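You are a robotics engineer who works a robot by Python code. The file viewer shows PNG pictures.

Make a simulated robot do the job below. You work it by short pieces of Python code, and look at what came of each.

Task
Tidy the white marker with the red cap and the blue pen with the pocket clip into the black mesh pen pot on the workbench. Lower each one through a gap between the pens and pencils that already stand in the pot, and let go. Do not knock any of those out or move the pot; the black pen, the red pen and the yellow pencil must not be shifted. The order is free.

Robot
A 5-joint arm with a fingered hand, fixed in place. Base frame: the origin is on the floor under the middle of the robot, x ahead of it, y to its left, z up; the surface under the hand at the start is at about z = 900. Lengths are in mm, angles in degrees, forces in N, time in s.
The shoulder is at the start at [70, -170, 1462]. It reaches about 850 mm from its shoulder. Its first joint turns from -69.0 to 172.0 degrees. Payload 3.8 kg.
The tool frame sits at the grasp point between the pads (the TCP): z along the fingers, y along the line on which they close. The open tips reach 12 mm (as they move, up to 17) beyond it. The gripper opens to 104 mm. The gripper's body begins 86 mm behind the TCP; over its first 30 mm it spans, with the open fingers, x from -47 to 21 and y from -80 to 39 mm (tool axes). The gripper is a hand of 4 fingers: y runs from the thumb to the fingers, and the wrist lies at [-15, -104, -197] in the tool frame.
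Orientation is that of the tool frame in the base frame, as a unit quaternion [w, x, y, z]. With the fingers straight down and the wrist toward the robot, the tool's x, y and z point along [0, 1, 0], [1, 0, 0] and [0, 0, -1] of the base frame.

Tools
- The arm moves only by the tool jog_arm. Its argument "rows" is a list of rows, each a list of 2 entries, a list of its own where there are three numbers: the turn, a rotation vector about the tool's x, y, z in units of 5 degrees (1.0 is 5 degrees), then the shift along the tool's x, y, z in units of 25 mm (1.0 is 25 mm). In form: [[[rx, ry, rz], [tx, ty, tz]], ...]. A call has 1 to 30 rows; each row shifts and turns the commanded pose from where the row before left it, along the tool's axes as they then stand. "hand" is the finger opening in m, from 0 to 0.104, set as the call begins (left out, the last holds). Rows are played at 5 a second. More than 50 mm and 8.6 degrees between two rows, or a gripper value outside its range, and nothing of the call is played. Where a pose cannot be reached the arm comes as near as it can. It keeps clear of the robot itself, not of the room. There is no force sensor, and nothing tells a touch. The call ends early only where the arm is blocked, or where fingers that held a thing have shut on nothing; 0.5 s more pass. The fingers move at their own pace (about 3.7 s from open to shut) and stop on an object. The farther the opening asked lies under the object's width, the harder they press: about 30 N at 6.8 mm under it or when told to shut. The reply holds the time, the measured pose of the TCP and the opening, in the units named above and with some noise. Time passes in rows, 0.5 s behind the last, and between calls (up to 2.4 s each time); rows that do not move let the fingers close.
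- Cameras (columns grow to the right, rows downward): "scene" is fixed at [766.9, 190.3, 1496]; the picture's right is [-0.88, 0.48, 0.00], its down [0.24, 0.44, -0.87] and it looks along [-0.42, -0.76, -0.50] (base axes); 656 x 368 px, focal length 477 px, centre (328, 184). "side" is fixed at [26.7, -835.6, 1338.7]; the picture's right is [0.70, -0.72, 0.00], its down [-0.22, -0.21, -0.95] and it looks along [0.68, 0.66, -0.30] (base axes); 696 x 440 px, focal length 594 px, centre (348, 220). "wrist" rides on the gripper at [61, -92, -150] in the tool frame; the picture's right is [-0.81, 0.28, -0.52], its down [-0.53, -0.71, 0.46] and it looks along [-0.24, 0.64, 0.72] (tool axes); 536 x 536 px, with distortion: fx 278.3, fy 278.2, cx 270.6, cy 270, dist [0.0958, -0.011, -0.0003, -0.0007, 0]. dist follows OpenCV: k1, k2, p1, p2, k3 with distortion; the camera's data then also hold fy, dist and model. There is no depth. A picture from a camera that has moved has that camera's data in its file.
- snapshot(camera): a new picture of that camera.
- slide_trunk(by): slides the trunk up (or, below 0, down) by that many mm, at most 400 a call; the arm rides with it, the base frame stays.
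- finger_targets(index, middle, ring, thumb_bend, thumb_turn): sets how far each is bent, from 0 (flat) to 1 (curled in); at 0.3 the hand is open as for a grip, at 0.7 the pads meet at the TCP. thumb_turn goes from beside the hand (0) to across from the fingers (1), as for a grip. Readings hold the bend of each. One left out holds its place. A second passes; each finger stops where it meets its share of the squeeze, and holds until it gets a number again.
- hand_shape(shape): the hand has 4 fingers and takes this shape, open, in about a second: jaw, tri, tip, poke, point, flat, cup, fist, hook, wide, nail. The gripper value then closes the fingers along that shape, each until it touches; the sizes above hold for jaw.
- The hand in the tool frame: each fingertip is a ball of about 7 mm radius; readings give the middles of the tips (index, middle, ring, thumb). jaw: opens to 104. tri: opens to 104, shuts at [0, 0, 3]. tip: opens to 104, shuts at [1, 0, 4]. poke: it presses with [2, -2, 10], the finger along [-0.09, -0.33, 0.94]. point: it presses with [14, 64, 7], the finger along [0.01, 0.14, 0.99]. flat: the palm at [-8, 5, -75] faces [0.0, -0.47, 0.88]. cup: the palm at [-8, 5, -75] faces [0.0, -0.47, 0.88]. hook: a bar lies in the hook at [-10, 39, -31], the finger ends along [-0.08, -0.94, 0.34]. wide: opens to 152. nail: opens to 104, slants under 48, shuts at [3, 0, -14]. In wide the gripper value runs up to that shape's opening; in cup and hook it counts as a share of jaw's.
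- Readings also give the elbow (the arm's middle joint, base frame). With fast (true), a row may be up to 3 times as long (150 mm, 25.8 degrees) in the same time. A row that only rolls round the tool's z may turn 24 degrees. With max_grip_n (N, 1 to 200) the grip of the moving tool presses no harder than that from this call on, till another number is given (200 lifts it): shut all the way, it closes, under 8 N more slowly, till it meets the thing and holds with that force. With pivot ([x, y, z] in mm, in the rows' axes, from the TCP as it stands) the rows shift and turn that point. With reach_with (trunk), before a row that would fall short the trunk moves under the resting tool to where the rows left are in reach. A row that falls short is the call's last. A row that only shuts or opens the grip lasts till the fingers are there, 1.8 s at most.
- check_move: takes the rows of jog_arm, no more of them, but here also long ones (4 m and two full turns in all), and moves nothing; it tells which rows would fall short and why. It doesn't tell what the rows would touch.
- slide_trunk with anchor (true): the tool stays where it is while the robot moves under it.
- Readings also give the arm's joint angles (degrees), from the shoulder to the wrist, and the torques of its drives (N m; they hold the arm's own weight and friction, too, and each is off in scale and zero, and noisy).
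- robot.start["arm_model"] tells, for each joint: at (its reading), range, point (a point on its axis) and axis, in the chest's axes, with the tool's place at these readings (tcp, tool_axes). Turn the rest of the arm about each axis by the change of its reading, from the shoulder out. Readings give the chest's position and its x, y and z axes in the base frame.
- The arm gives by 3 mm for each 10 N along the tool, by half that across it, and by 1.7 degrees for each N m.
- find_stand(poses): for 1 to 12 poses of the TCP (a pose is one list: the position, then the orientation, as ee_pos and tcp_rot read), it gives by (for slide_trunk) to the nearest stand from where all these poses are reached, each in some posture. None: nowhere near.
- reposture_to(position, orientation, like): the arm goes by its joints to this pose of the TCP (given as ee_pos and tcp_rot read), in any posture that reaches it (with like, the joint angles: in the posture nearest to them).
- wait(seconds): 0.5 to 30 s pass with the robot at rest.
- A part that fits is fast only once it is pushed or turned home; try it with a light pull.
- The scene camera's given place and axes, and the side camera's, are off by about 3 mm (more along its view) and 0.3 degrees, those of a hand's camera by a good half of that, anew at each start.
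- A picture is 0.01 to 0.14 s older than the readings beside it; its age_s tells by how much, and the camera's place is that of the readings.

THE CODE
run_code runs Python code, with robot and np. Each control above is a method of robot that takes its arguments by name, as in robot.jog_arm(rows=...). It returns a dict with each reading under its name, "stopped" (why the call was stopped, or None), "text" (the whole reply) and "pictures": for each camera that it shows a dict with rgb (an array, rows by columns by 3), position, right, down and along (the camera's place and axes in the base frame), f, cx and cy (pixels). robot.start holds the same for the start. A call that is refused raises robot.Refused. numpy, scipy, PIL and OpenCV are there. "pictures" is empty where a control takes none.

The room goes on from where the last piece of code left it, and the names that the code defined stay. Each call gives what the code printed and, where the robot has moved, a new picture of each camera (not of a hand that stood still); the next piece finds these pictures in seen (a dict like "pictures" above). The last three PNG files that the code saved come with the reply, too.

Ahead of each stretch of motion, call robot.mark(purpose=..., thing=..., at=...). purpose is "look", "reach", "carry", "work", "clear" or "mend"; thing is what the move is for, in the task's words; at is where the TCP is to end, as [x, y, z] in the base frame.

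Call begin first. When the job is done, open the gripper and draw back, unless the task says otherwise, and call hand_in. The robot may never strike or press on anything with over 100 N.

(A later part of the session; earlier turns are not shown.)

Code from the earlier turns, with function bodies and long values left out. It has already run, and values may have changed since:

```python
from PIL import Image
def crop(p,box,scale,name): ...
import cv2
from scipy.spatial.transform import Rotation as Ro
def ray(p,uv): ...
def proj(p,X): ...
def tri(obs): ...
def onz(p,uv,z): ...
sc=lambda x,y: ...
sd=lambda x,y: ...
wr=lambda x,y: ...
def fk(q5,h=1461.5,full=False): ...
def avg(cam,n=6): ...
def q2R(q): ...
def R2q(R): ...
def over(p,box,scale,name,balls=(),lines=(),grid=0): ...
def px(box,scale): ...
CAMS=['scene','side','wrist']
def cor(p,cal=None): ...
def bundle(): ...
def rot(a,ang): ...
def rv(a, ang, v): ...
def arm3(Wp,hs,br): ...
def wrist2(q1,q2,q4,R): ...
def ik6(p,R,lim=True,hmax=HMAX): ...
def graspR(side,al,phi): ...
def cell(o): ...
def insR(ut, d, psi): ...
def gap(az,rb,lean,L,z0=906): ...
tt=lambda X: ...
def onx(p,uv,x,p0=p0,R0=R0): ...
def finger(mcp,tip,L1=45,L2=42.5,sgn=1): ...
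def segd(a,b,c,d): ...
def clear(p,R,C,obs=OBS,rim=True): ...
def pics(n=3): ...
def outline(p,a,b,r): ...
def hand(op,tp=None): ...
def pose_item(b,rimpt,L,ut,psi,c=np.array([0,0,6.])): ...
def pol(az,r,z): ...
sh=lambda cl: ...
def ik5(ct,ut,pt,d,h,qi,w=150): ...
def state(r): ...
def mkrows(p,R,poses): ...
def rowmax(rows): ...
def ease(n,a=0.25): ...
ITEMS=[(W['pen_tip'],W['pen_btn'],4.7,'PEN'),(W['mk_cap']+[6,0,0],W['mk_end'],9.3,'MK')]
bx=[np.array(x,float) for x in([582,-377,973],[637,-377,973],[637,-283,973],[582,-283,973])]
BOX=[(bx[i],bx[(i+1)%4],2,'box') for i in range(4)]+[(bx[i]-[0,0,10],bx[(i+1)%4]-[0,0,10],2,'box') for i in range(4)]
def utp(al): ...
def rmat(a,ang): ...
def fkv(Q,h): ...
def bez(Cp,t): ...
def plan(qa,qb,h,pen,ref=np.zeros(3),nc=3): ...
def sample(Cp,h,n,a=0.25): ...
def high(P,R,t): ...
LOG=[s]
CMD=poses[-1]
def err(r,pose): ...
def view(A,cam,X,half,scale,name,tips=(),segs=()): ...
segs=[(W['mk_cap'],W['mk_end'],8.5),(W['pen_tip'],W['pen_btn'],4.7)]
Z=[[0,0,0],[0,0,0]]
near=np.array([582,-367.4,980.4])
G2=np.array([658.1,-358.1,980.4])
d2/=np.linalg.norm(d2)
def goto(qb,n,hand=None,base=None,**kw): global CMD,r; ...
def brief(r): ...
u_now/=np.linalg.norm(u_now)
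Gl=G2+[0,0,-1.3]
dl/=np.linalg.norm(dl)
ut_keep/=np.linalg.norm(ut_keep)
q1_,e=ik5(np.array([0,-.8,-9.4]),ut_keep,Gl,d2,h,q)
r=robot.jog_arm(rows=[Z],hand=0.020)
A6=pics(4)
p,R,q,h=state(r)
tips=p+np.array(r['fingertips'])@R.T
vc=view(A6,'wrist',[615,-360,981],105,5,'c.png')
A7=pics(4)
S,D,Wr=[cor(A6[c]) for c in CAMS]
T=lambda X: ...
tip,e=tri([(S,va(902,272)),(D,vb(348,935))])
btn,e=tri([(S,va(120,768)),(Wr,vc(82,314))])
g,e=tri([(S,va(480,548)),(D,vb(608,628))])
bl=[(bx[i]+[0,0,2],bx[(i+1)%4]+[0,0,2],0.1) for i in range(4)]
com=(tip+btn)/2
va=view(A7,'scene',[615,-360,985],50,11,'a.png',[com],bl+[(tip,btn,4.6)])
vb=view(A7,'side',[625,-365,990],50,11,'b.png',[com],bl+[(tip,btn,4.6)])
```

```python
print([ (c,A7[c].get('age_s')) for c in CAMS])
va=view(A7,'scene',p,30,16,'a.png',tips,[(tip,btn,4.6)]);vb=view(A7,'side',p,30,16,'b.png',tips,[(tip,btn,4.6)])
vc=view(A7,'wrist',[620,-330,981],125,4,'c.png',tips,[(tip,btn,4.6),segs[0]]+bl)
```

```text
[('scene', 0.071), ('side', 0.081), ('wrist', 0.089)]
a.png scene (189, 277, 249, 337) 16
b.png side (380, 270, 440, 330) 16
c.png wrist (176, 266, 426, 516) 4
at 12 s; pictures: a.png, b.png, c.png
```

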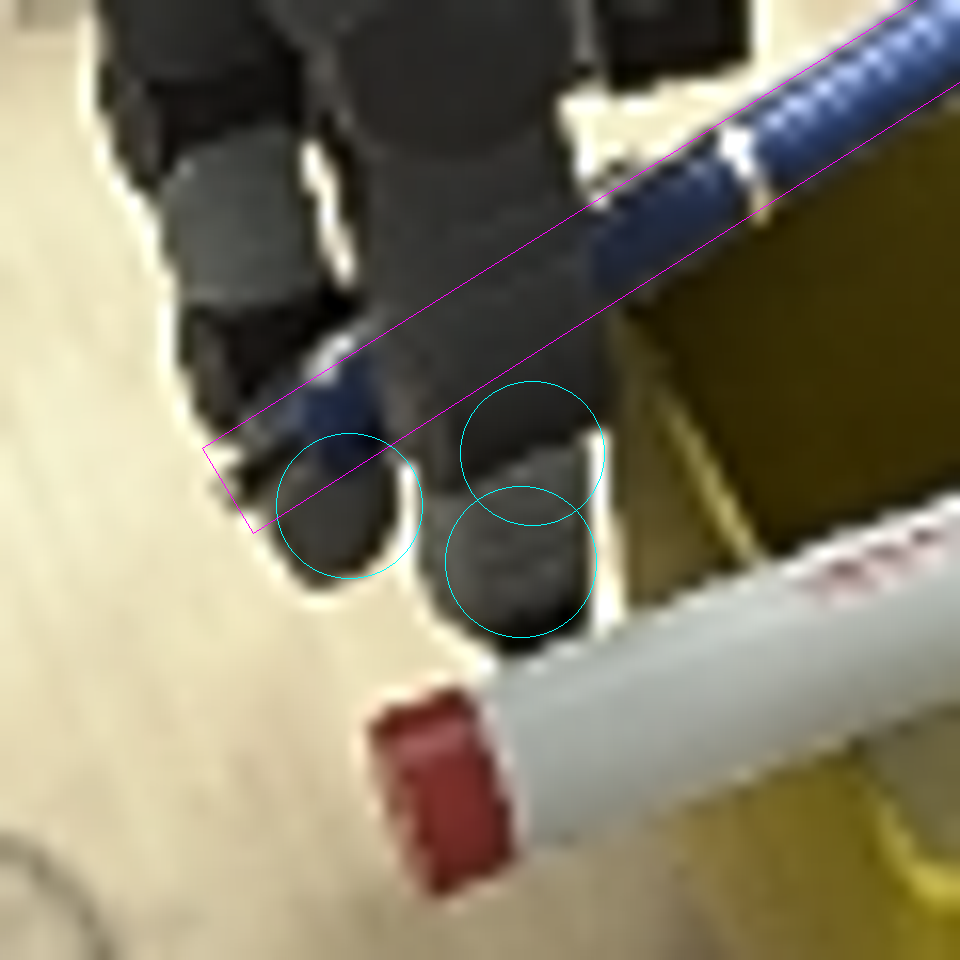

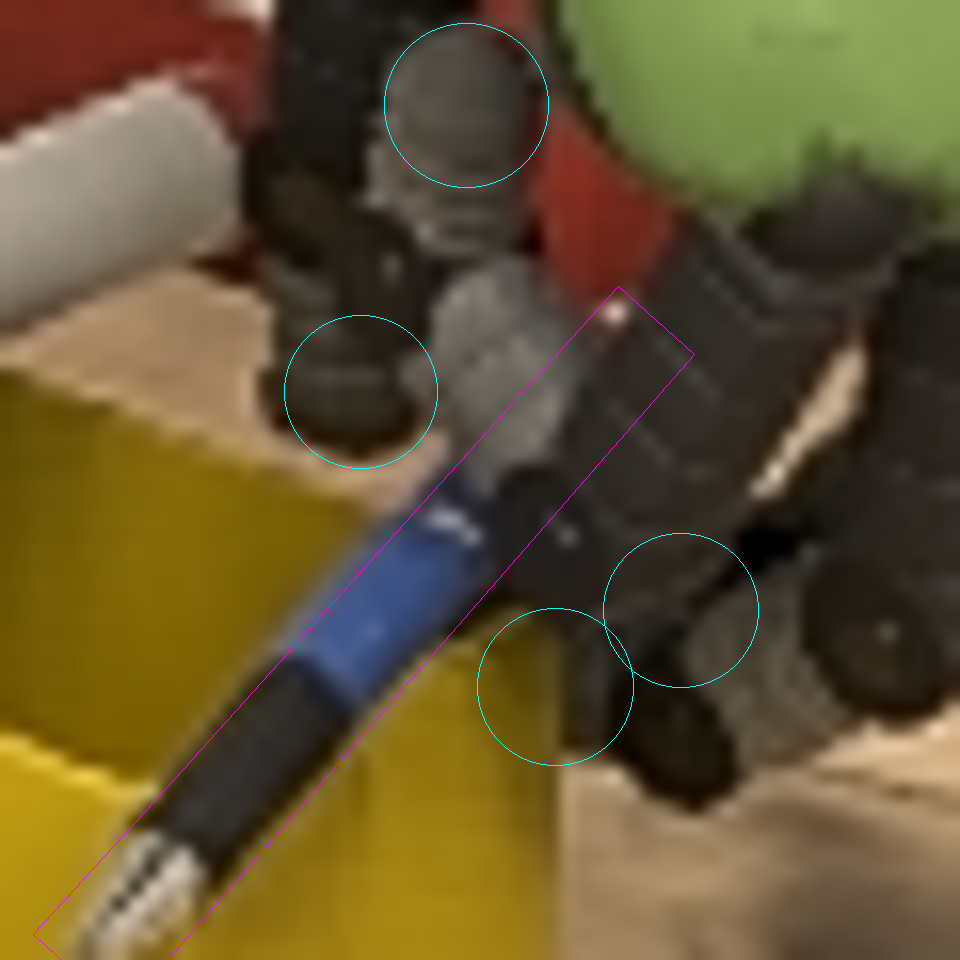

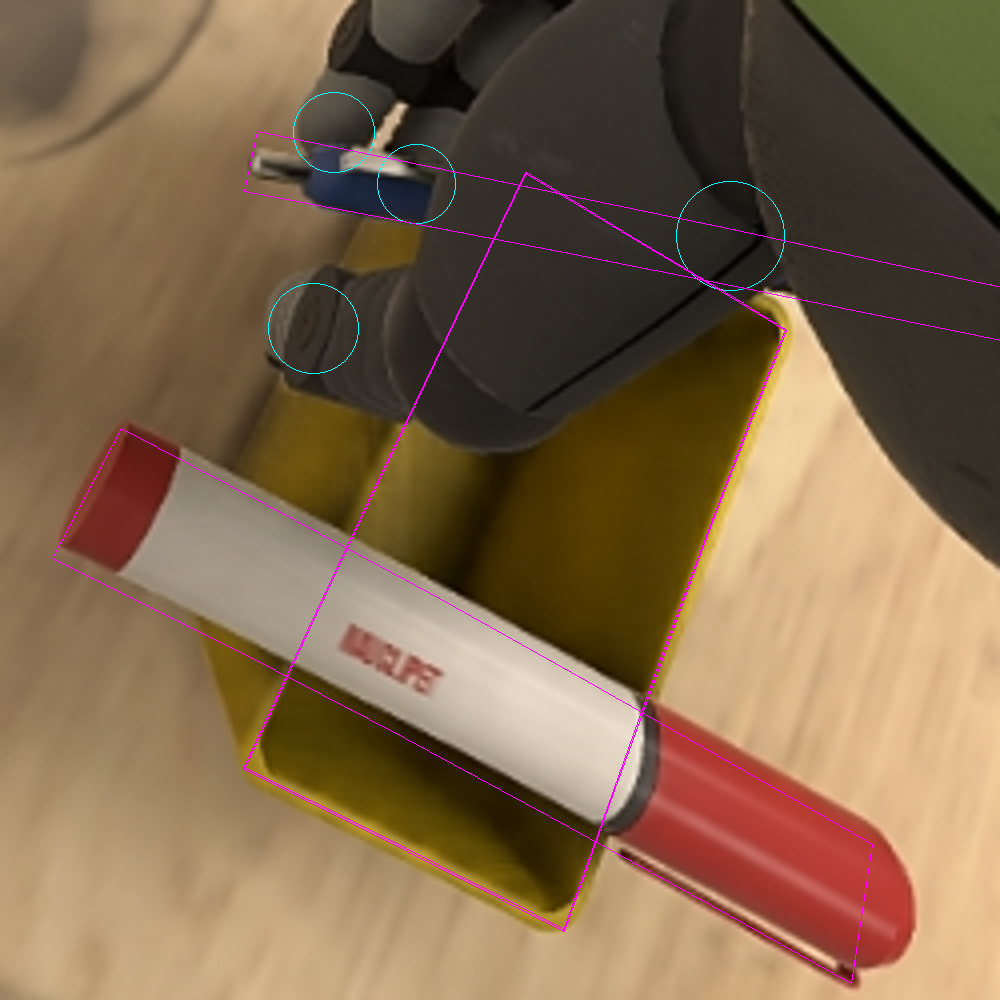

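```python
def mstate(r):
    p,R,q,h=state(r);pm,Rm=fk(q,h);return pm,Rm,q,h
def goto(qb,n,hand=None,**kw):
    global r,CMD
    pm,Rm,q,h=mstate(r)
    poses=[fk(q+(qb-q)*t,h) for t in ease(n,0.35)]
    rows=mkrows(pm,Rm,poses)
    if hand is not None: kw['hand']=hand
    r=robot.jog_arm(rows=rows,**kw);LOG.append(r);CMD=poses[-1];brief(r)
    print('model - cmd',mstate(r)[0]-CMD[0],'meas - cmd',state(r)[0]-CMD[0])
d2=tip-btn;d2[2]=0;d2/=np.linalg.norm(d2);G2=btn+24.5*d2;G2[2]=980.3
pm,Rm,q,h=mstate(r)
q2_,e=ik5(np.array([0,1.0,4.0]),utp(87),G2,d2,h,q);p2,R2=fk(q2_,h)
print(G2,q2_,e,p2,'phi',np.degrees(np.arcsin(-R2[2,1])))
Ch=hand(20,r['fingertips'])
for t in np.linspace(0,1,6): print(sh(clear(*fk(q+(q2_-q)*t,h),Ch,[(tip,btn,4.6,'PEN')]+ITEMS[1:]+BOX)))
assert e<0.1
robot.mark(purpose="mend",thing="blue pen with the pocket clip",at=p2.round().tolist())
goto(q2_,4)
A8=pics(4)
p,R,q,h=mstate(r);tips=p+np.array(r['fingertips'])@R.T
sg=[(tip,btn,4.6)]
va=view(A8,'scene',[615,-360,985],50,11,'a.png',tips,sg);vb=view(A8,'side',[625,-365,990],50,11,'b.png',tips,sg)
A8['wrist']['position']=A8['wrist']['position']+p-state(r)[0]
vc=view(A8,'wrist',[635,-345,981],100,5,'c.png',tips,sg+[segs[0]])
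```

```text
[ 656.05 -362.97  980.3 ] [ 55.39  18.37  36.38 -83.49  58.71] 3.322309523247175e-13 [ 656.06 -363.65  984.37] phi 23.11241847871493
[(3.2, 'mid3', 'box'), (3.3, 'mid3', 'box'), (4.0, 'mid2', 'box')]
[(4.1, 'mid3', 'box'), (4.5, 'mid3', 'box'), (4.8, 'mid3', 'box')]
[(3.9, 'mid3', 'PEN'), (4.8, 'mid3', 'box'), (5.2, 'idx3', 'PEN')]
[(3.1, 'mid3', 'PEN'), (4.3, 'idx3', 'PEN'), (5.5, 'mid3', 'box')]
[(3.0, 'mid3', 'PEN'), (3.9, 'idx3', 'PEN'), (5.1, 'th3', 'PEN')]
[(3.8, 'mid3', 'PEN'), (4.0, 'idx3', 'PEN'), (4.5, 'th3', 'PEN')]
{'time_s': 13.5, 'stopped': None, 'ee_pos': [654.9, -363.9, 981.9], 'finger_gap': 20.2, 'bend': [0.62, 0.62, 0.95, 0.62, 1.0], 'fingertips': [[9.1, 17.2, 3.9], [-8.9, 17.0, 3.9], [-25.2, -6.2, -54.8], [0.4, -17.1, 2.6]], 'joint angles': [55.1, 18.3, 0.0, 36.8, 0.0, -83.6, 58.8], 'chest position': [0.0, 0.0, 1378.0]}
model - cmd [-0.4   0.92 -0.87] meas - cmd [-1.16 -0.25 -2.47]
a.png scene (192, 238, 292, 338) 11
b.png side (353, 246, 453, 346) 11
c.png wrist (168, 264, 368, 464) 5
at 14 s; pictures: scene, wrist, side, a.png, b.png, c.png
```

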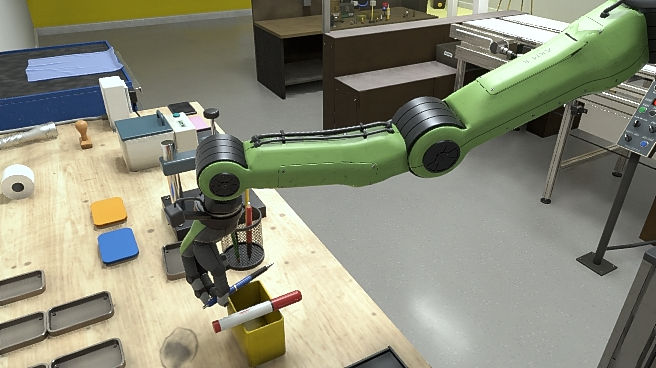

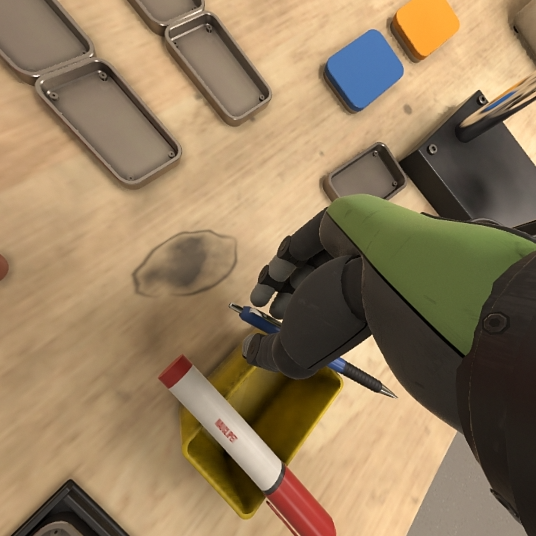

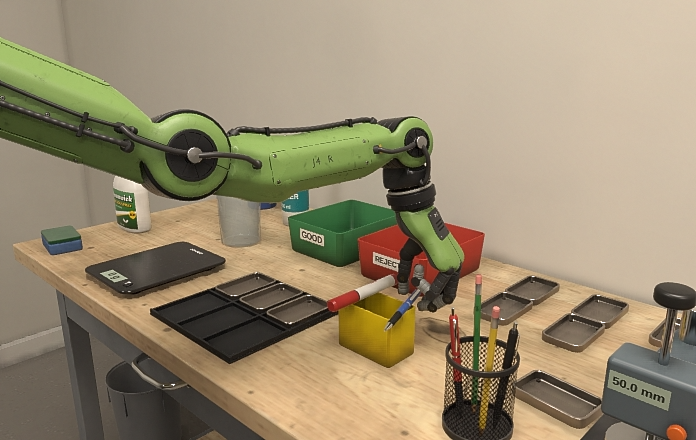

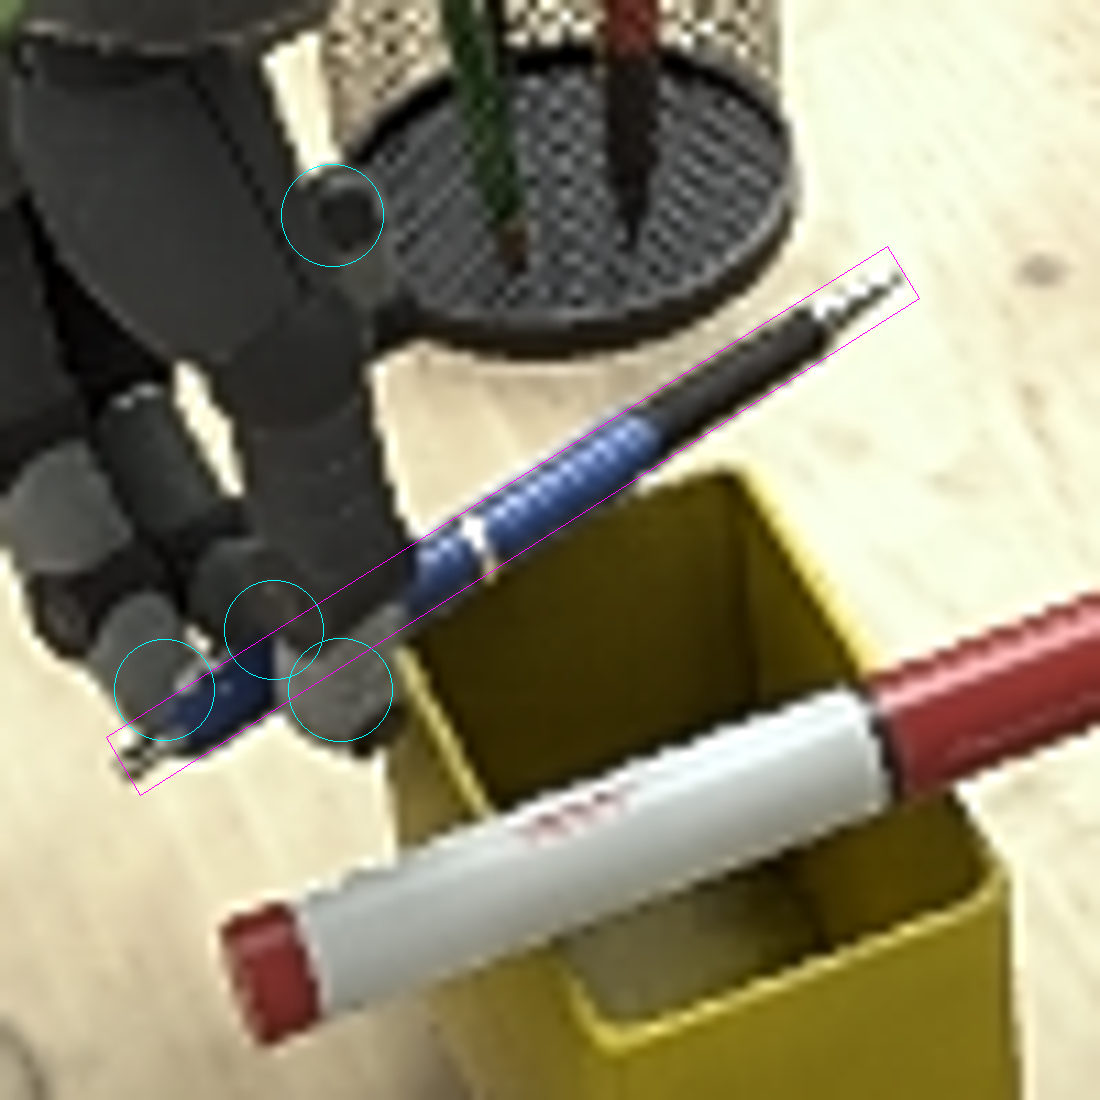

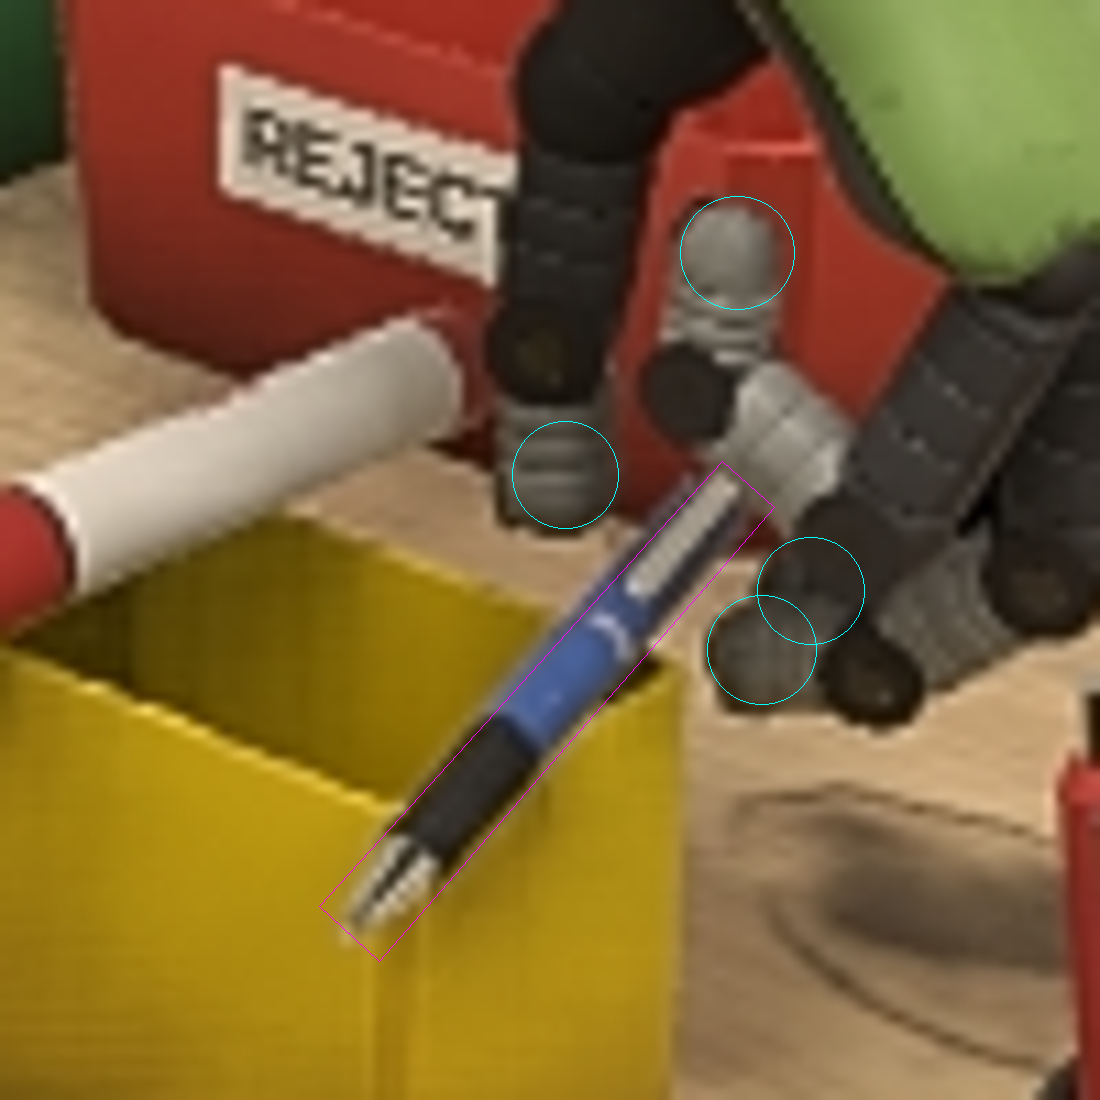

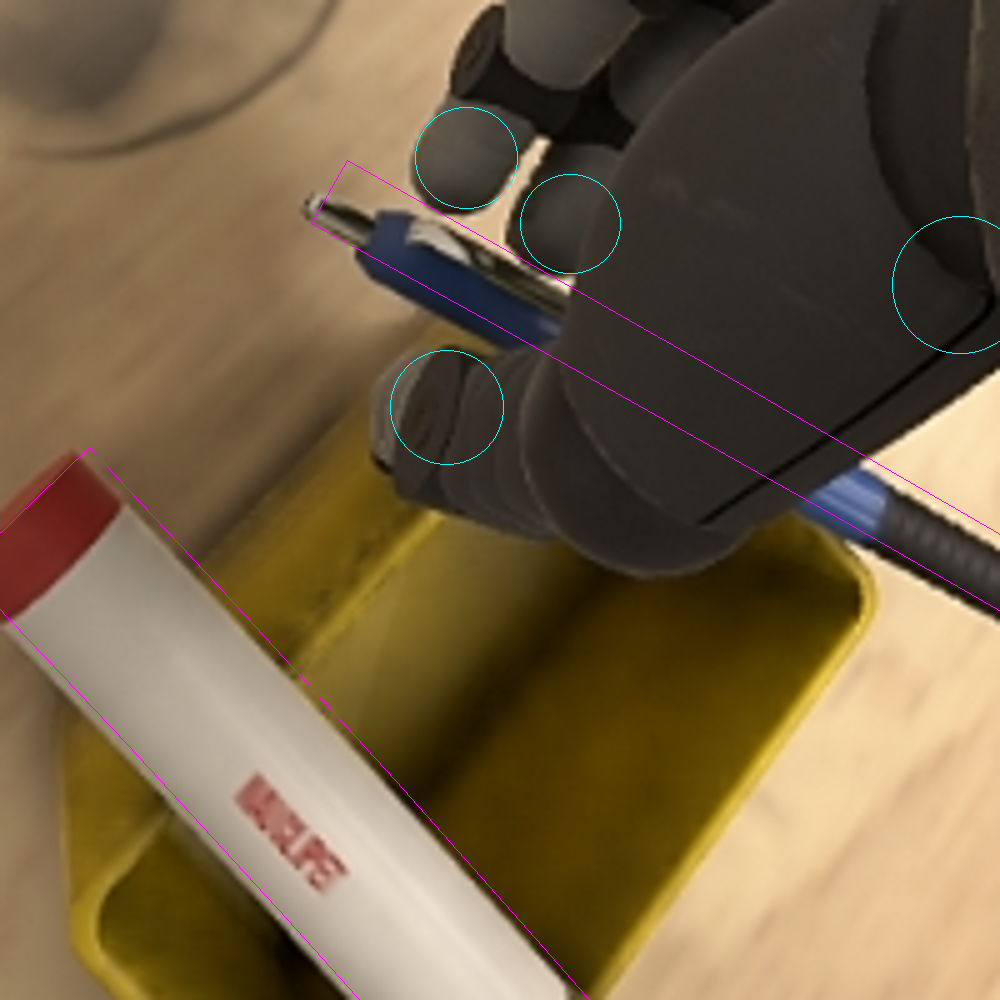

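```python
r=robot.jog_arm(rows=[Z]*3,hand=0.008,max_grip_n=15);LOG.append(r);brief(r)
def picsm(n=4):
    A=pics(n);A['wrist']['position']=A['wrist']['position']+mstate(r)[0]-state(r)[0];return A
A9=picsm()
p,R,q,h=mstate(r);tips=p+np.array(r['fingertips'])@R.T
va=view(A9,'scene',[615,-360,985],50,11,'a.png',tips,sg);vb=view(A9,'side',[625,-365,990],50,11,'b.png',tips,sg)
vc=view(A9,'wrist',[615,-378,981],100,5,'c.png',tips,sg)
```

```text
{'time_s': 15.2, 'stopped': None, 'ee_pos': [655.3, -363.8, 981.9], 'finger_gap': 8.6, 'bend': [0.68, 0.68, 1.0, 0.67, 1.0], 'fingertips': [[8.0, 9.5, 3.1], [-9.2, 10.4, 4.0], [-25.1, -5.9, -63.9], [-0.5, -10.9, 1.5]], 'joint angles': [55.2, 18.3, 0.0, 36.7, 0.0, -83.6, 58.9], 'chest position': [0.2, 0.0, 1378.0]}
a.png scene (192, 238, 292, 338) 11
b.png side (353, 246, 453, 346) 11
c.png wrist (220, 249, 420, 449) 5
at 15 s; pictures: scene, wrist, side, a.png, b.png, c.png
```

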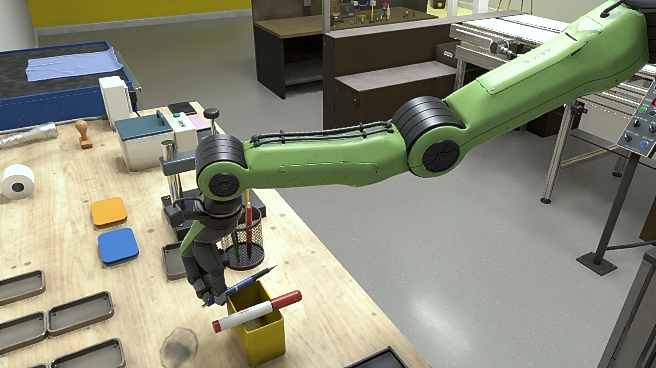

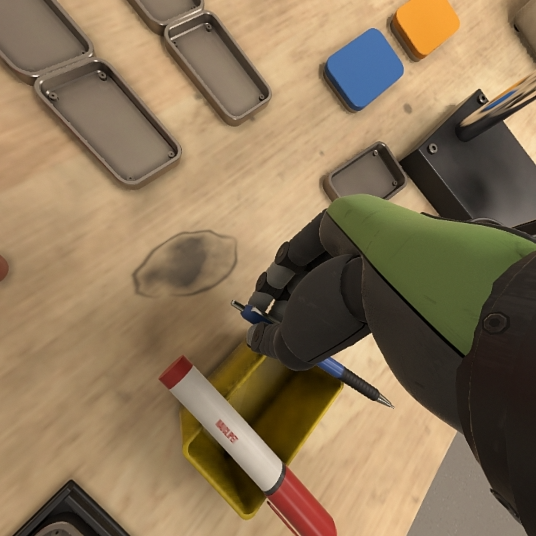

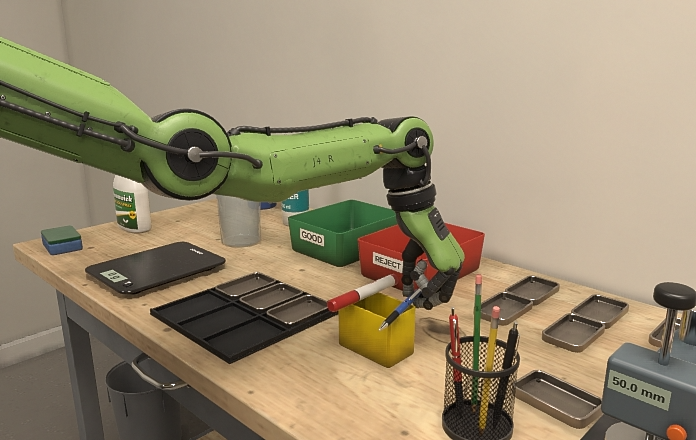

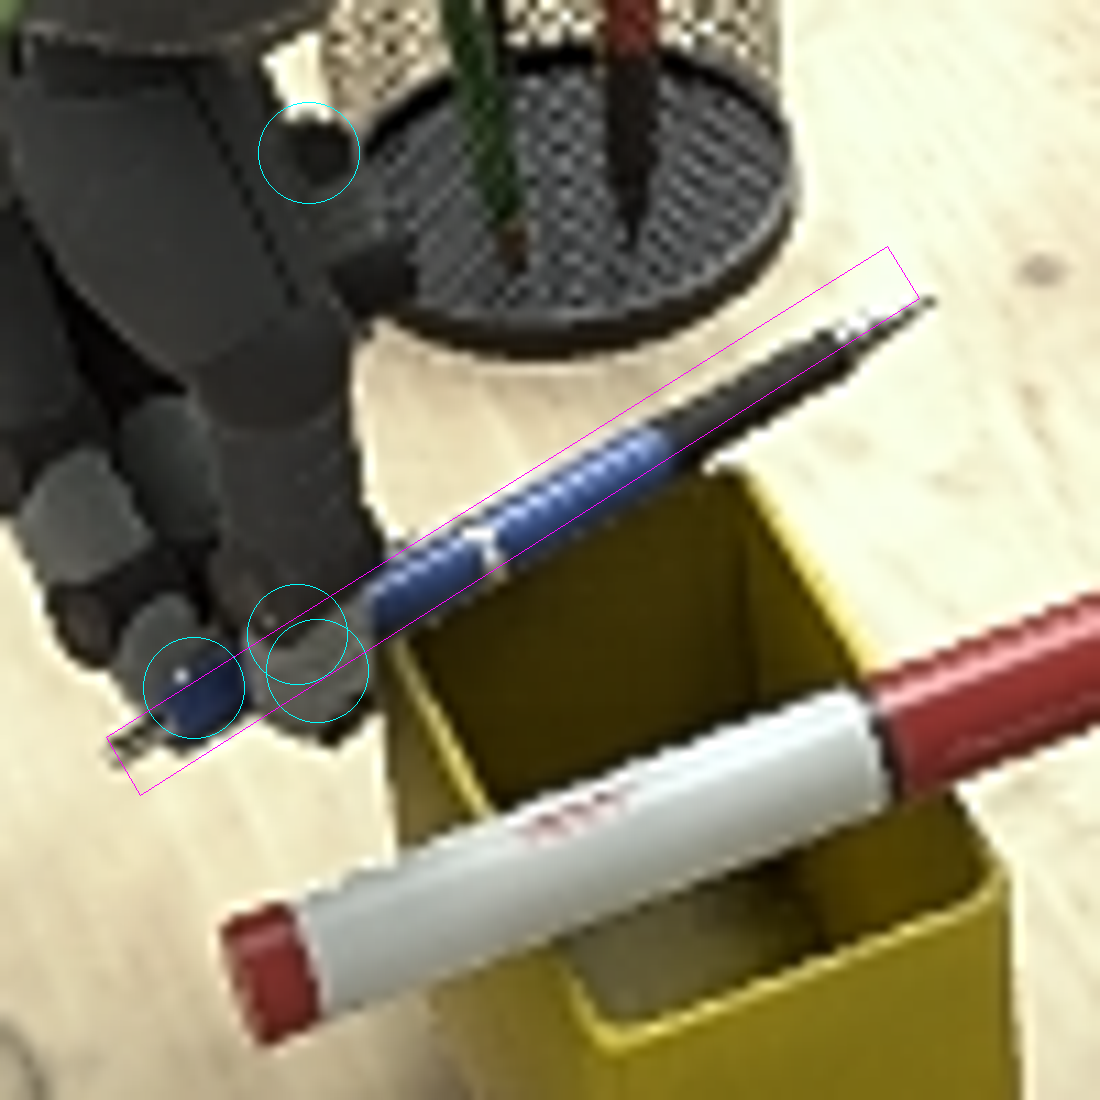

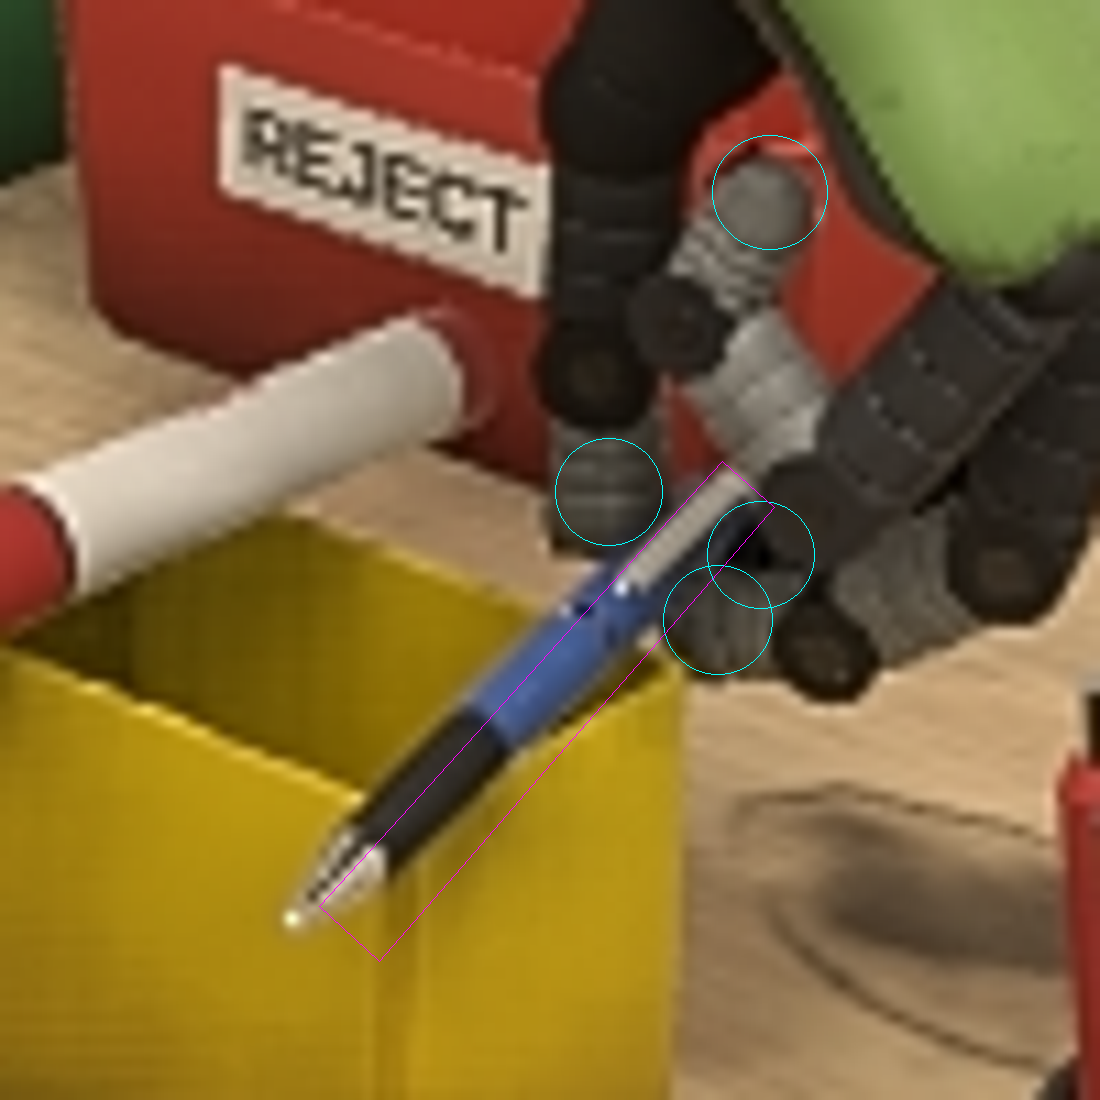

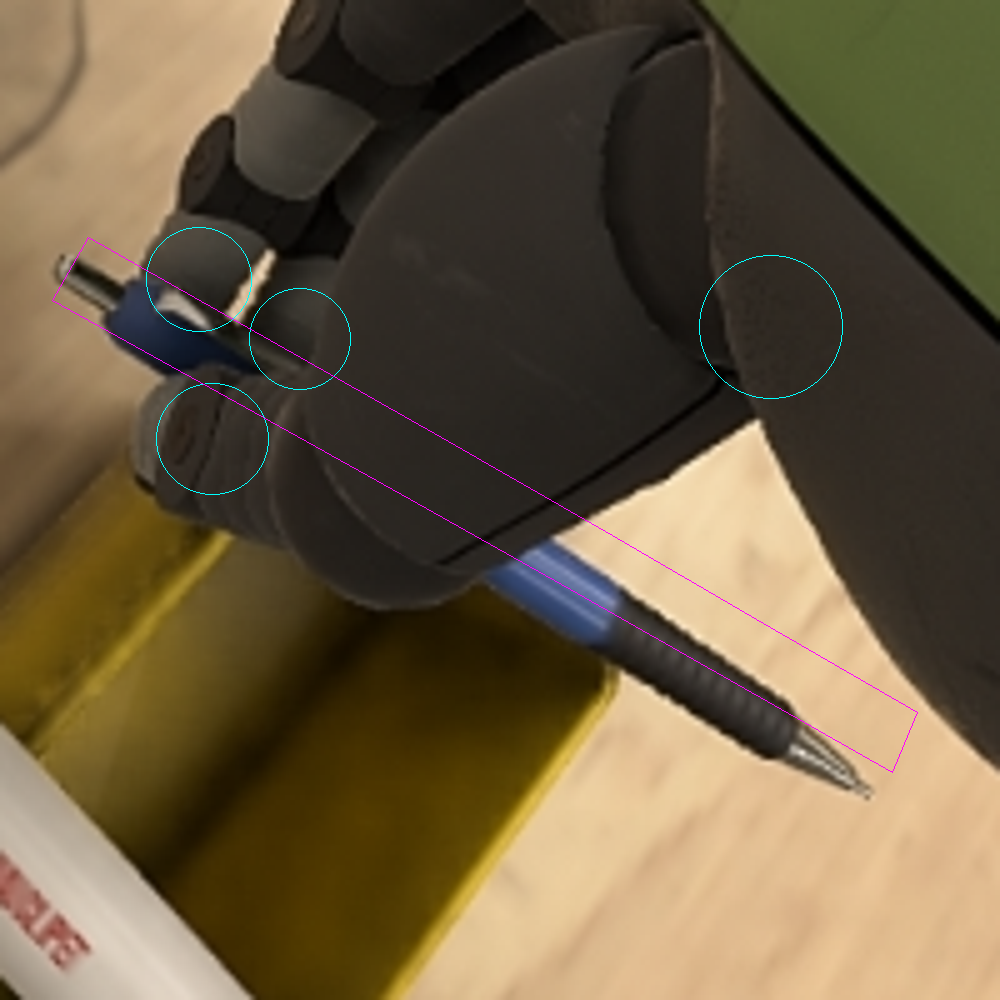

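```python
S,D,Wr=[cor(A9[c]) for c in CAMS]
T=lambda X:R.T@(X-p)
tip,e=tri([(S,va(938,297)),(D,vb(285,924)),(Wr,vc(873,797))]);print('tip',tip,e,T(tip))
btn,e=tri([(S,va(108,757)),(Wr,vc(60,263))]);print('btn',btn,e,T(btn),np.linalg.norm(btn-tip))
TIPT,BTNT=T(tip),T(btn)
robot.mark(purpose="carry",thing="blue pen with the pocket clip",at=[520,-523,1027])
ql,e=ik5(np.zeros(3),utp(87),p+[-6,0,18],R@utp(87),h,q);print(ql,e)
goto(ql,4)
A10=picsm()
p,R,q,h=mstate(r);tips=p+np.array(r['fingertips'])@R.T;sg=[(p+R@TIPT,p+R@BTNT,4.6)]
va=view(A10,'scene',p+[-40,0,0],50,11,'a.png',tips,sg);vb=view(A10,'side',p+[-30,0,0],50,11,'b.png',tips,sg)
Image.fromarray(np.vstack([cv2.resize(A[ 'wrist']['rgb'][285:420,220:420],None,fx=5,fy=5,interpolation=cv2.INTER_CUBIC) for A in(A9,A10)])).save('c.png')
```

```text
tip [ 544.06 -391.34  979.55] [array([-0.07,  0.59]), array([-0.01, -0.13]), array([1.45, 0.14])] [-115.47   -5.65    1.08]
btn [ 681.18 -354.08  983.53] [array([ 0.06, -0.01]), array([-0.05, -0.04])] [26.56 -0.09  1.95] 142.14305756840707
[ 52.37  18.73  45.72 -89.33  59.18] 6.590327001960615e-13
{'time_s': 16.5, 'stopped': None, 'ee_pos': [650.9, -364.2, 1000.9], 'finger_gap': 8.1, 'bend': [0.68, 0.68, 1.0, 0.67, 1.0], 'fingertips': [[8.6, 9.8, 4.3], [-7.7, 10.0, 3.9], [-24.3, -3.3, -64.7], [0.2, -11.1, 3.2]], 'joint angles': [53.1, 18.7, 0.0, 44.2, 0.0, -88.8, 59.0], 'chest position': [0.2, -0.1, 1378.0]}
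model - cmd [ 1.12 -0.24 -0.68] meas - cmd [ 0.91 -1.47 -1.09]
a.png scene (193, 228, 293, 328) 11
b.png side (350, 239, 450, 339) 11
at 17 s; pictures: scene, wrist, side, a.png, b.png, c.png
```

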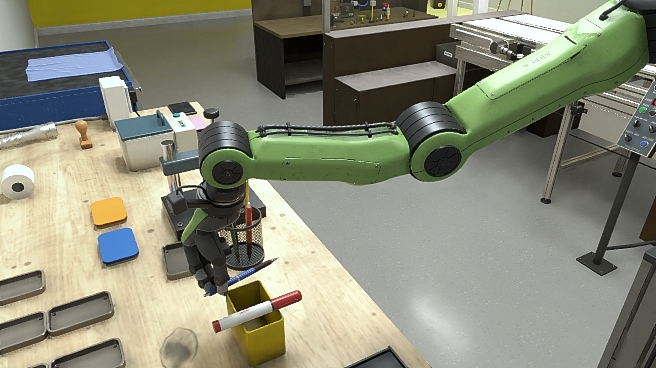

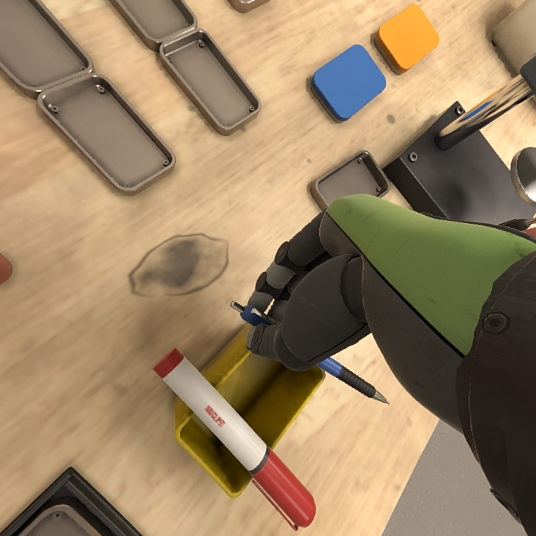

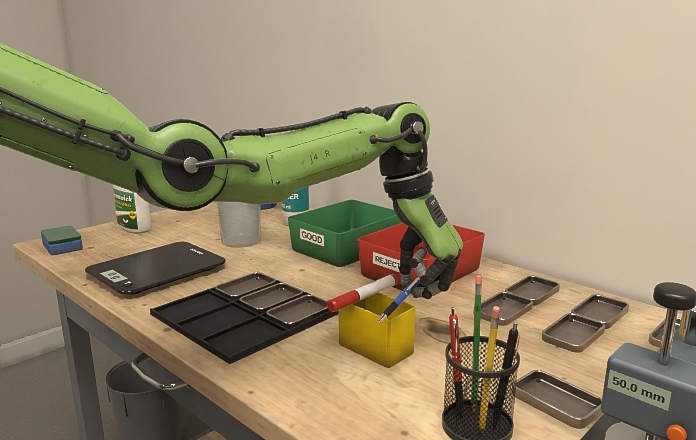

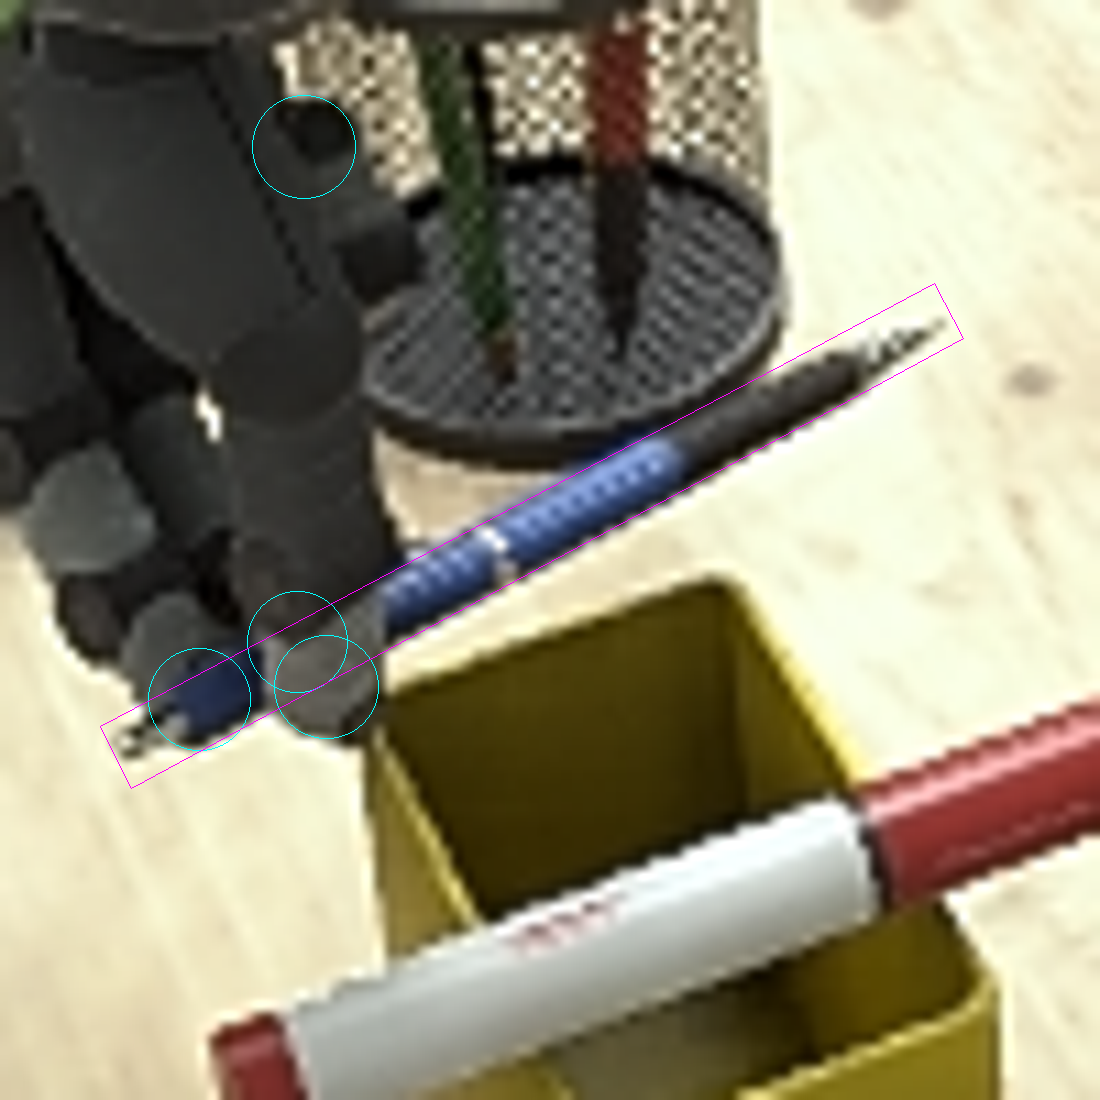

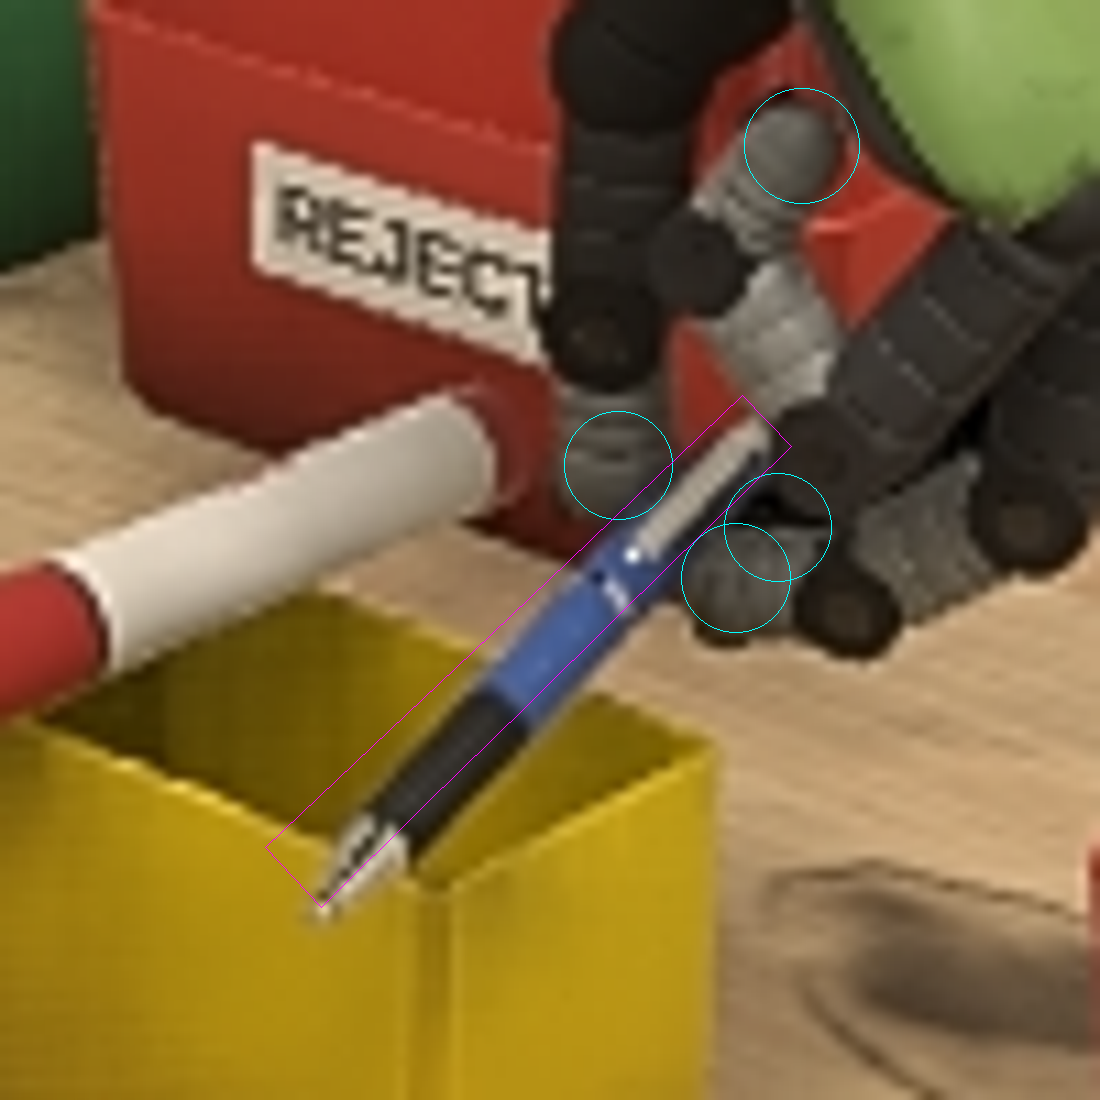

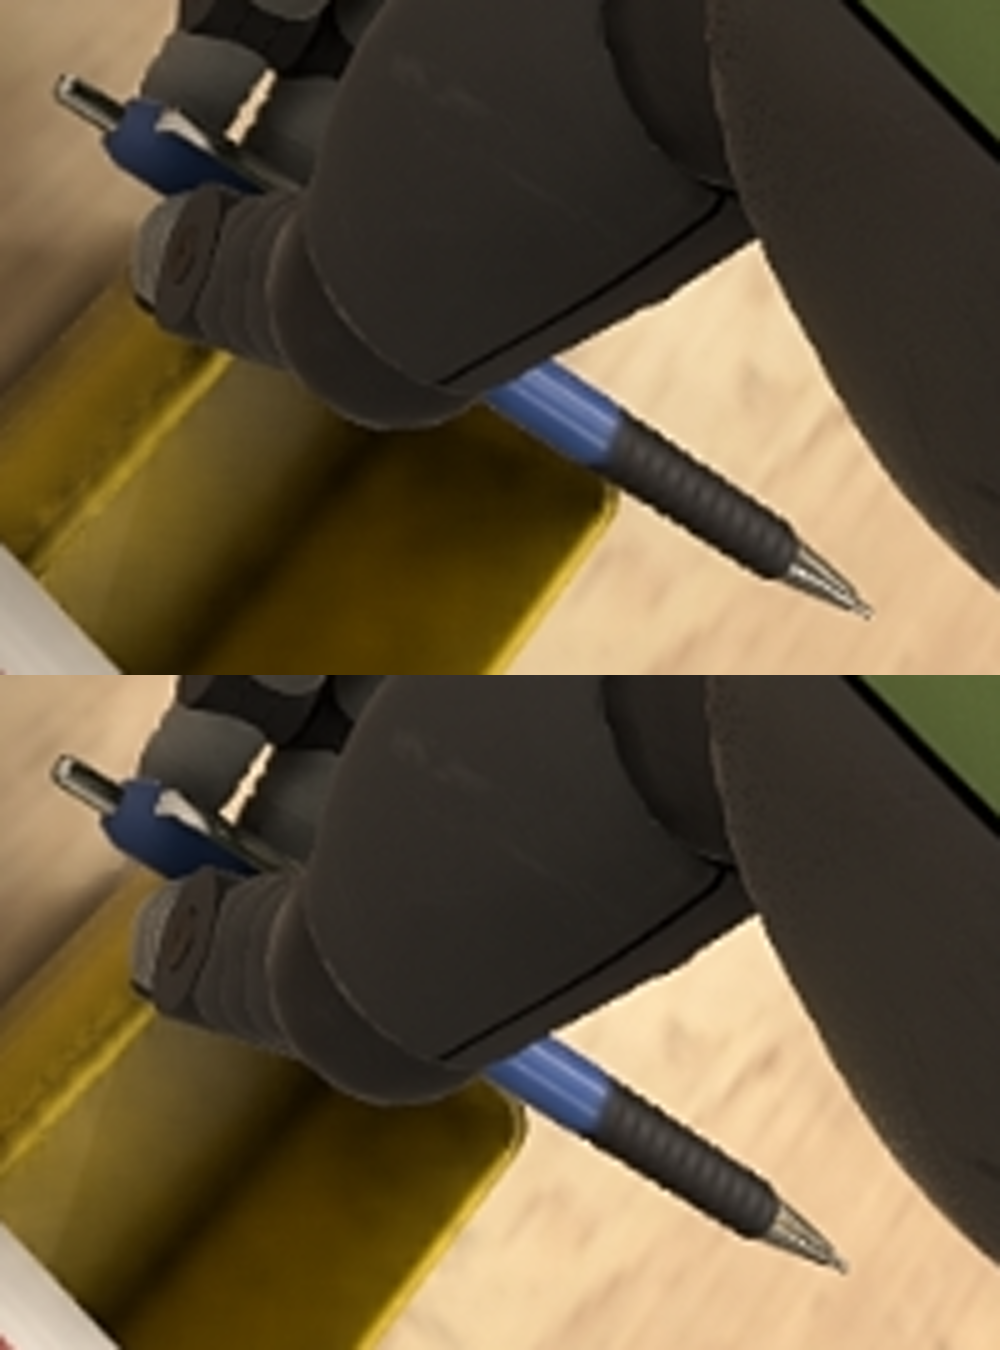

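```python
r=robot.wait(seconds=1.0);LOG.append(r);brief(r)
A11=picsm()
Image.fromarray(np.vstack([cv2.resize(A[ 'wrist']['rgb'][285:420,220:420],None,fx=5,fy=5,interpolation=cv2.INTER_CUBIC) for A in(A10,A11)])).save('c.png')
p,R,q,h=mstate(r)
va=view(A11,'scene',p+[-40,0,0],50,11,'a.png');vb=view(A11,'side',p+[-30,0,0],50,11,'b.png')
```

```text
{'time_s': 17.5, 'stopped': None, 'ee_pos': [651.1, -364.4, 1000.6], 'finger_gap': 8.7, 'bend': [0.67, 0.68, 0.98, 0.66, 1.0], 'fingertips': [[9.9, 10.8, 4.4], [-8.7, 10.1, 3.8], [-24.7, -6.3, -59.5], [-0.4, -12.1, 2.9]], 'joint angles': [52.6, 18.7, 0.0, 45.0, 0.0, -88.7, 59.2], 'chest position': [0.2, 0.0, 1378.0]}
a.png scene (193, 229, 293, 329) 11
b.png side (350, 240, 450, 340) 11
at 18 s; pictures: scene, wrist, side, c.png, a.png, b.png
```

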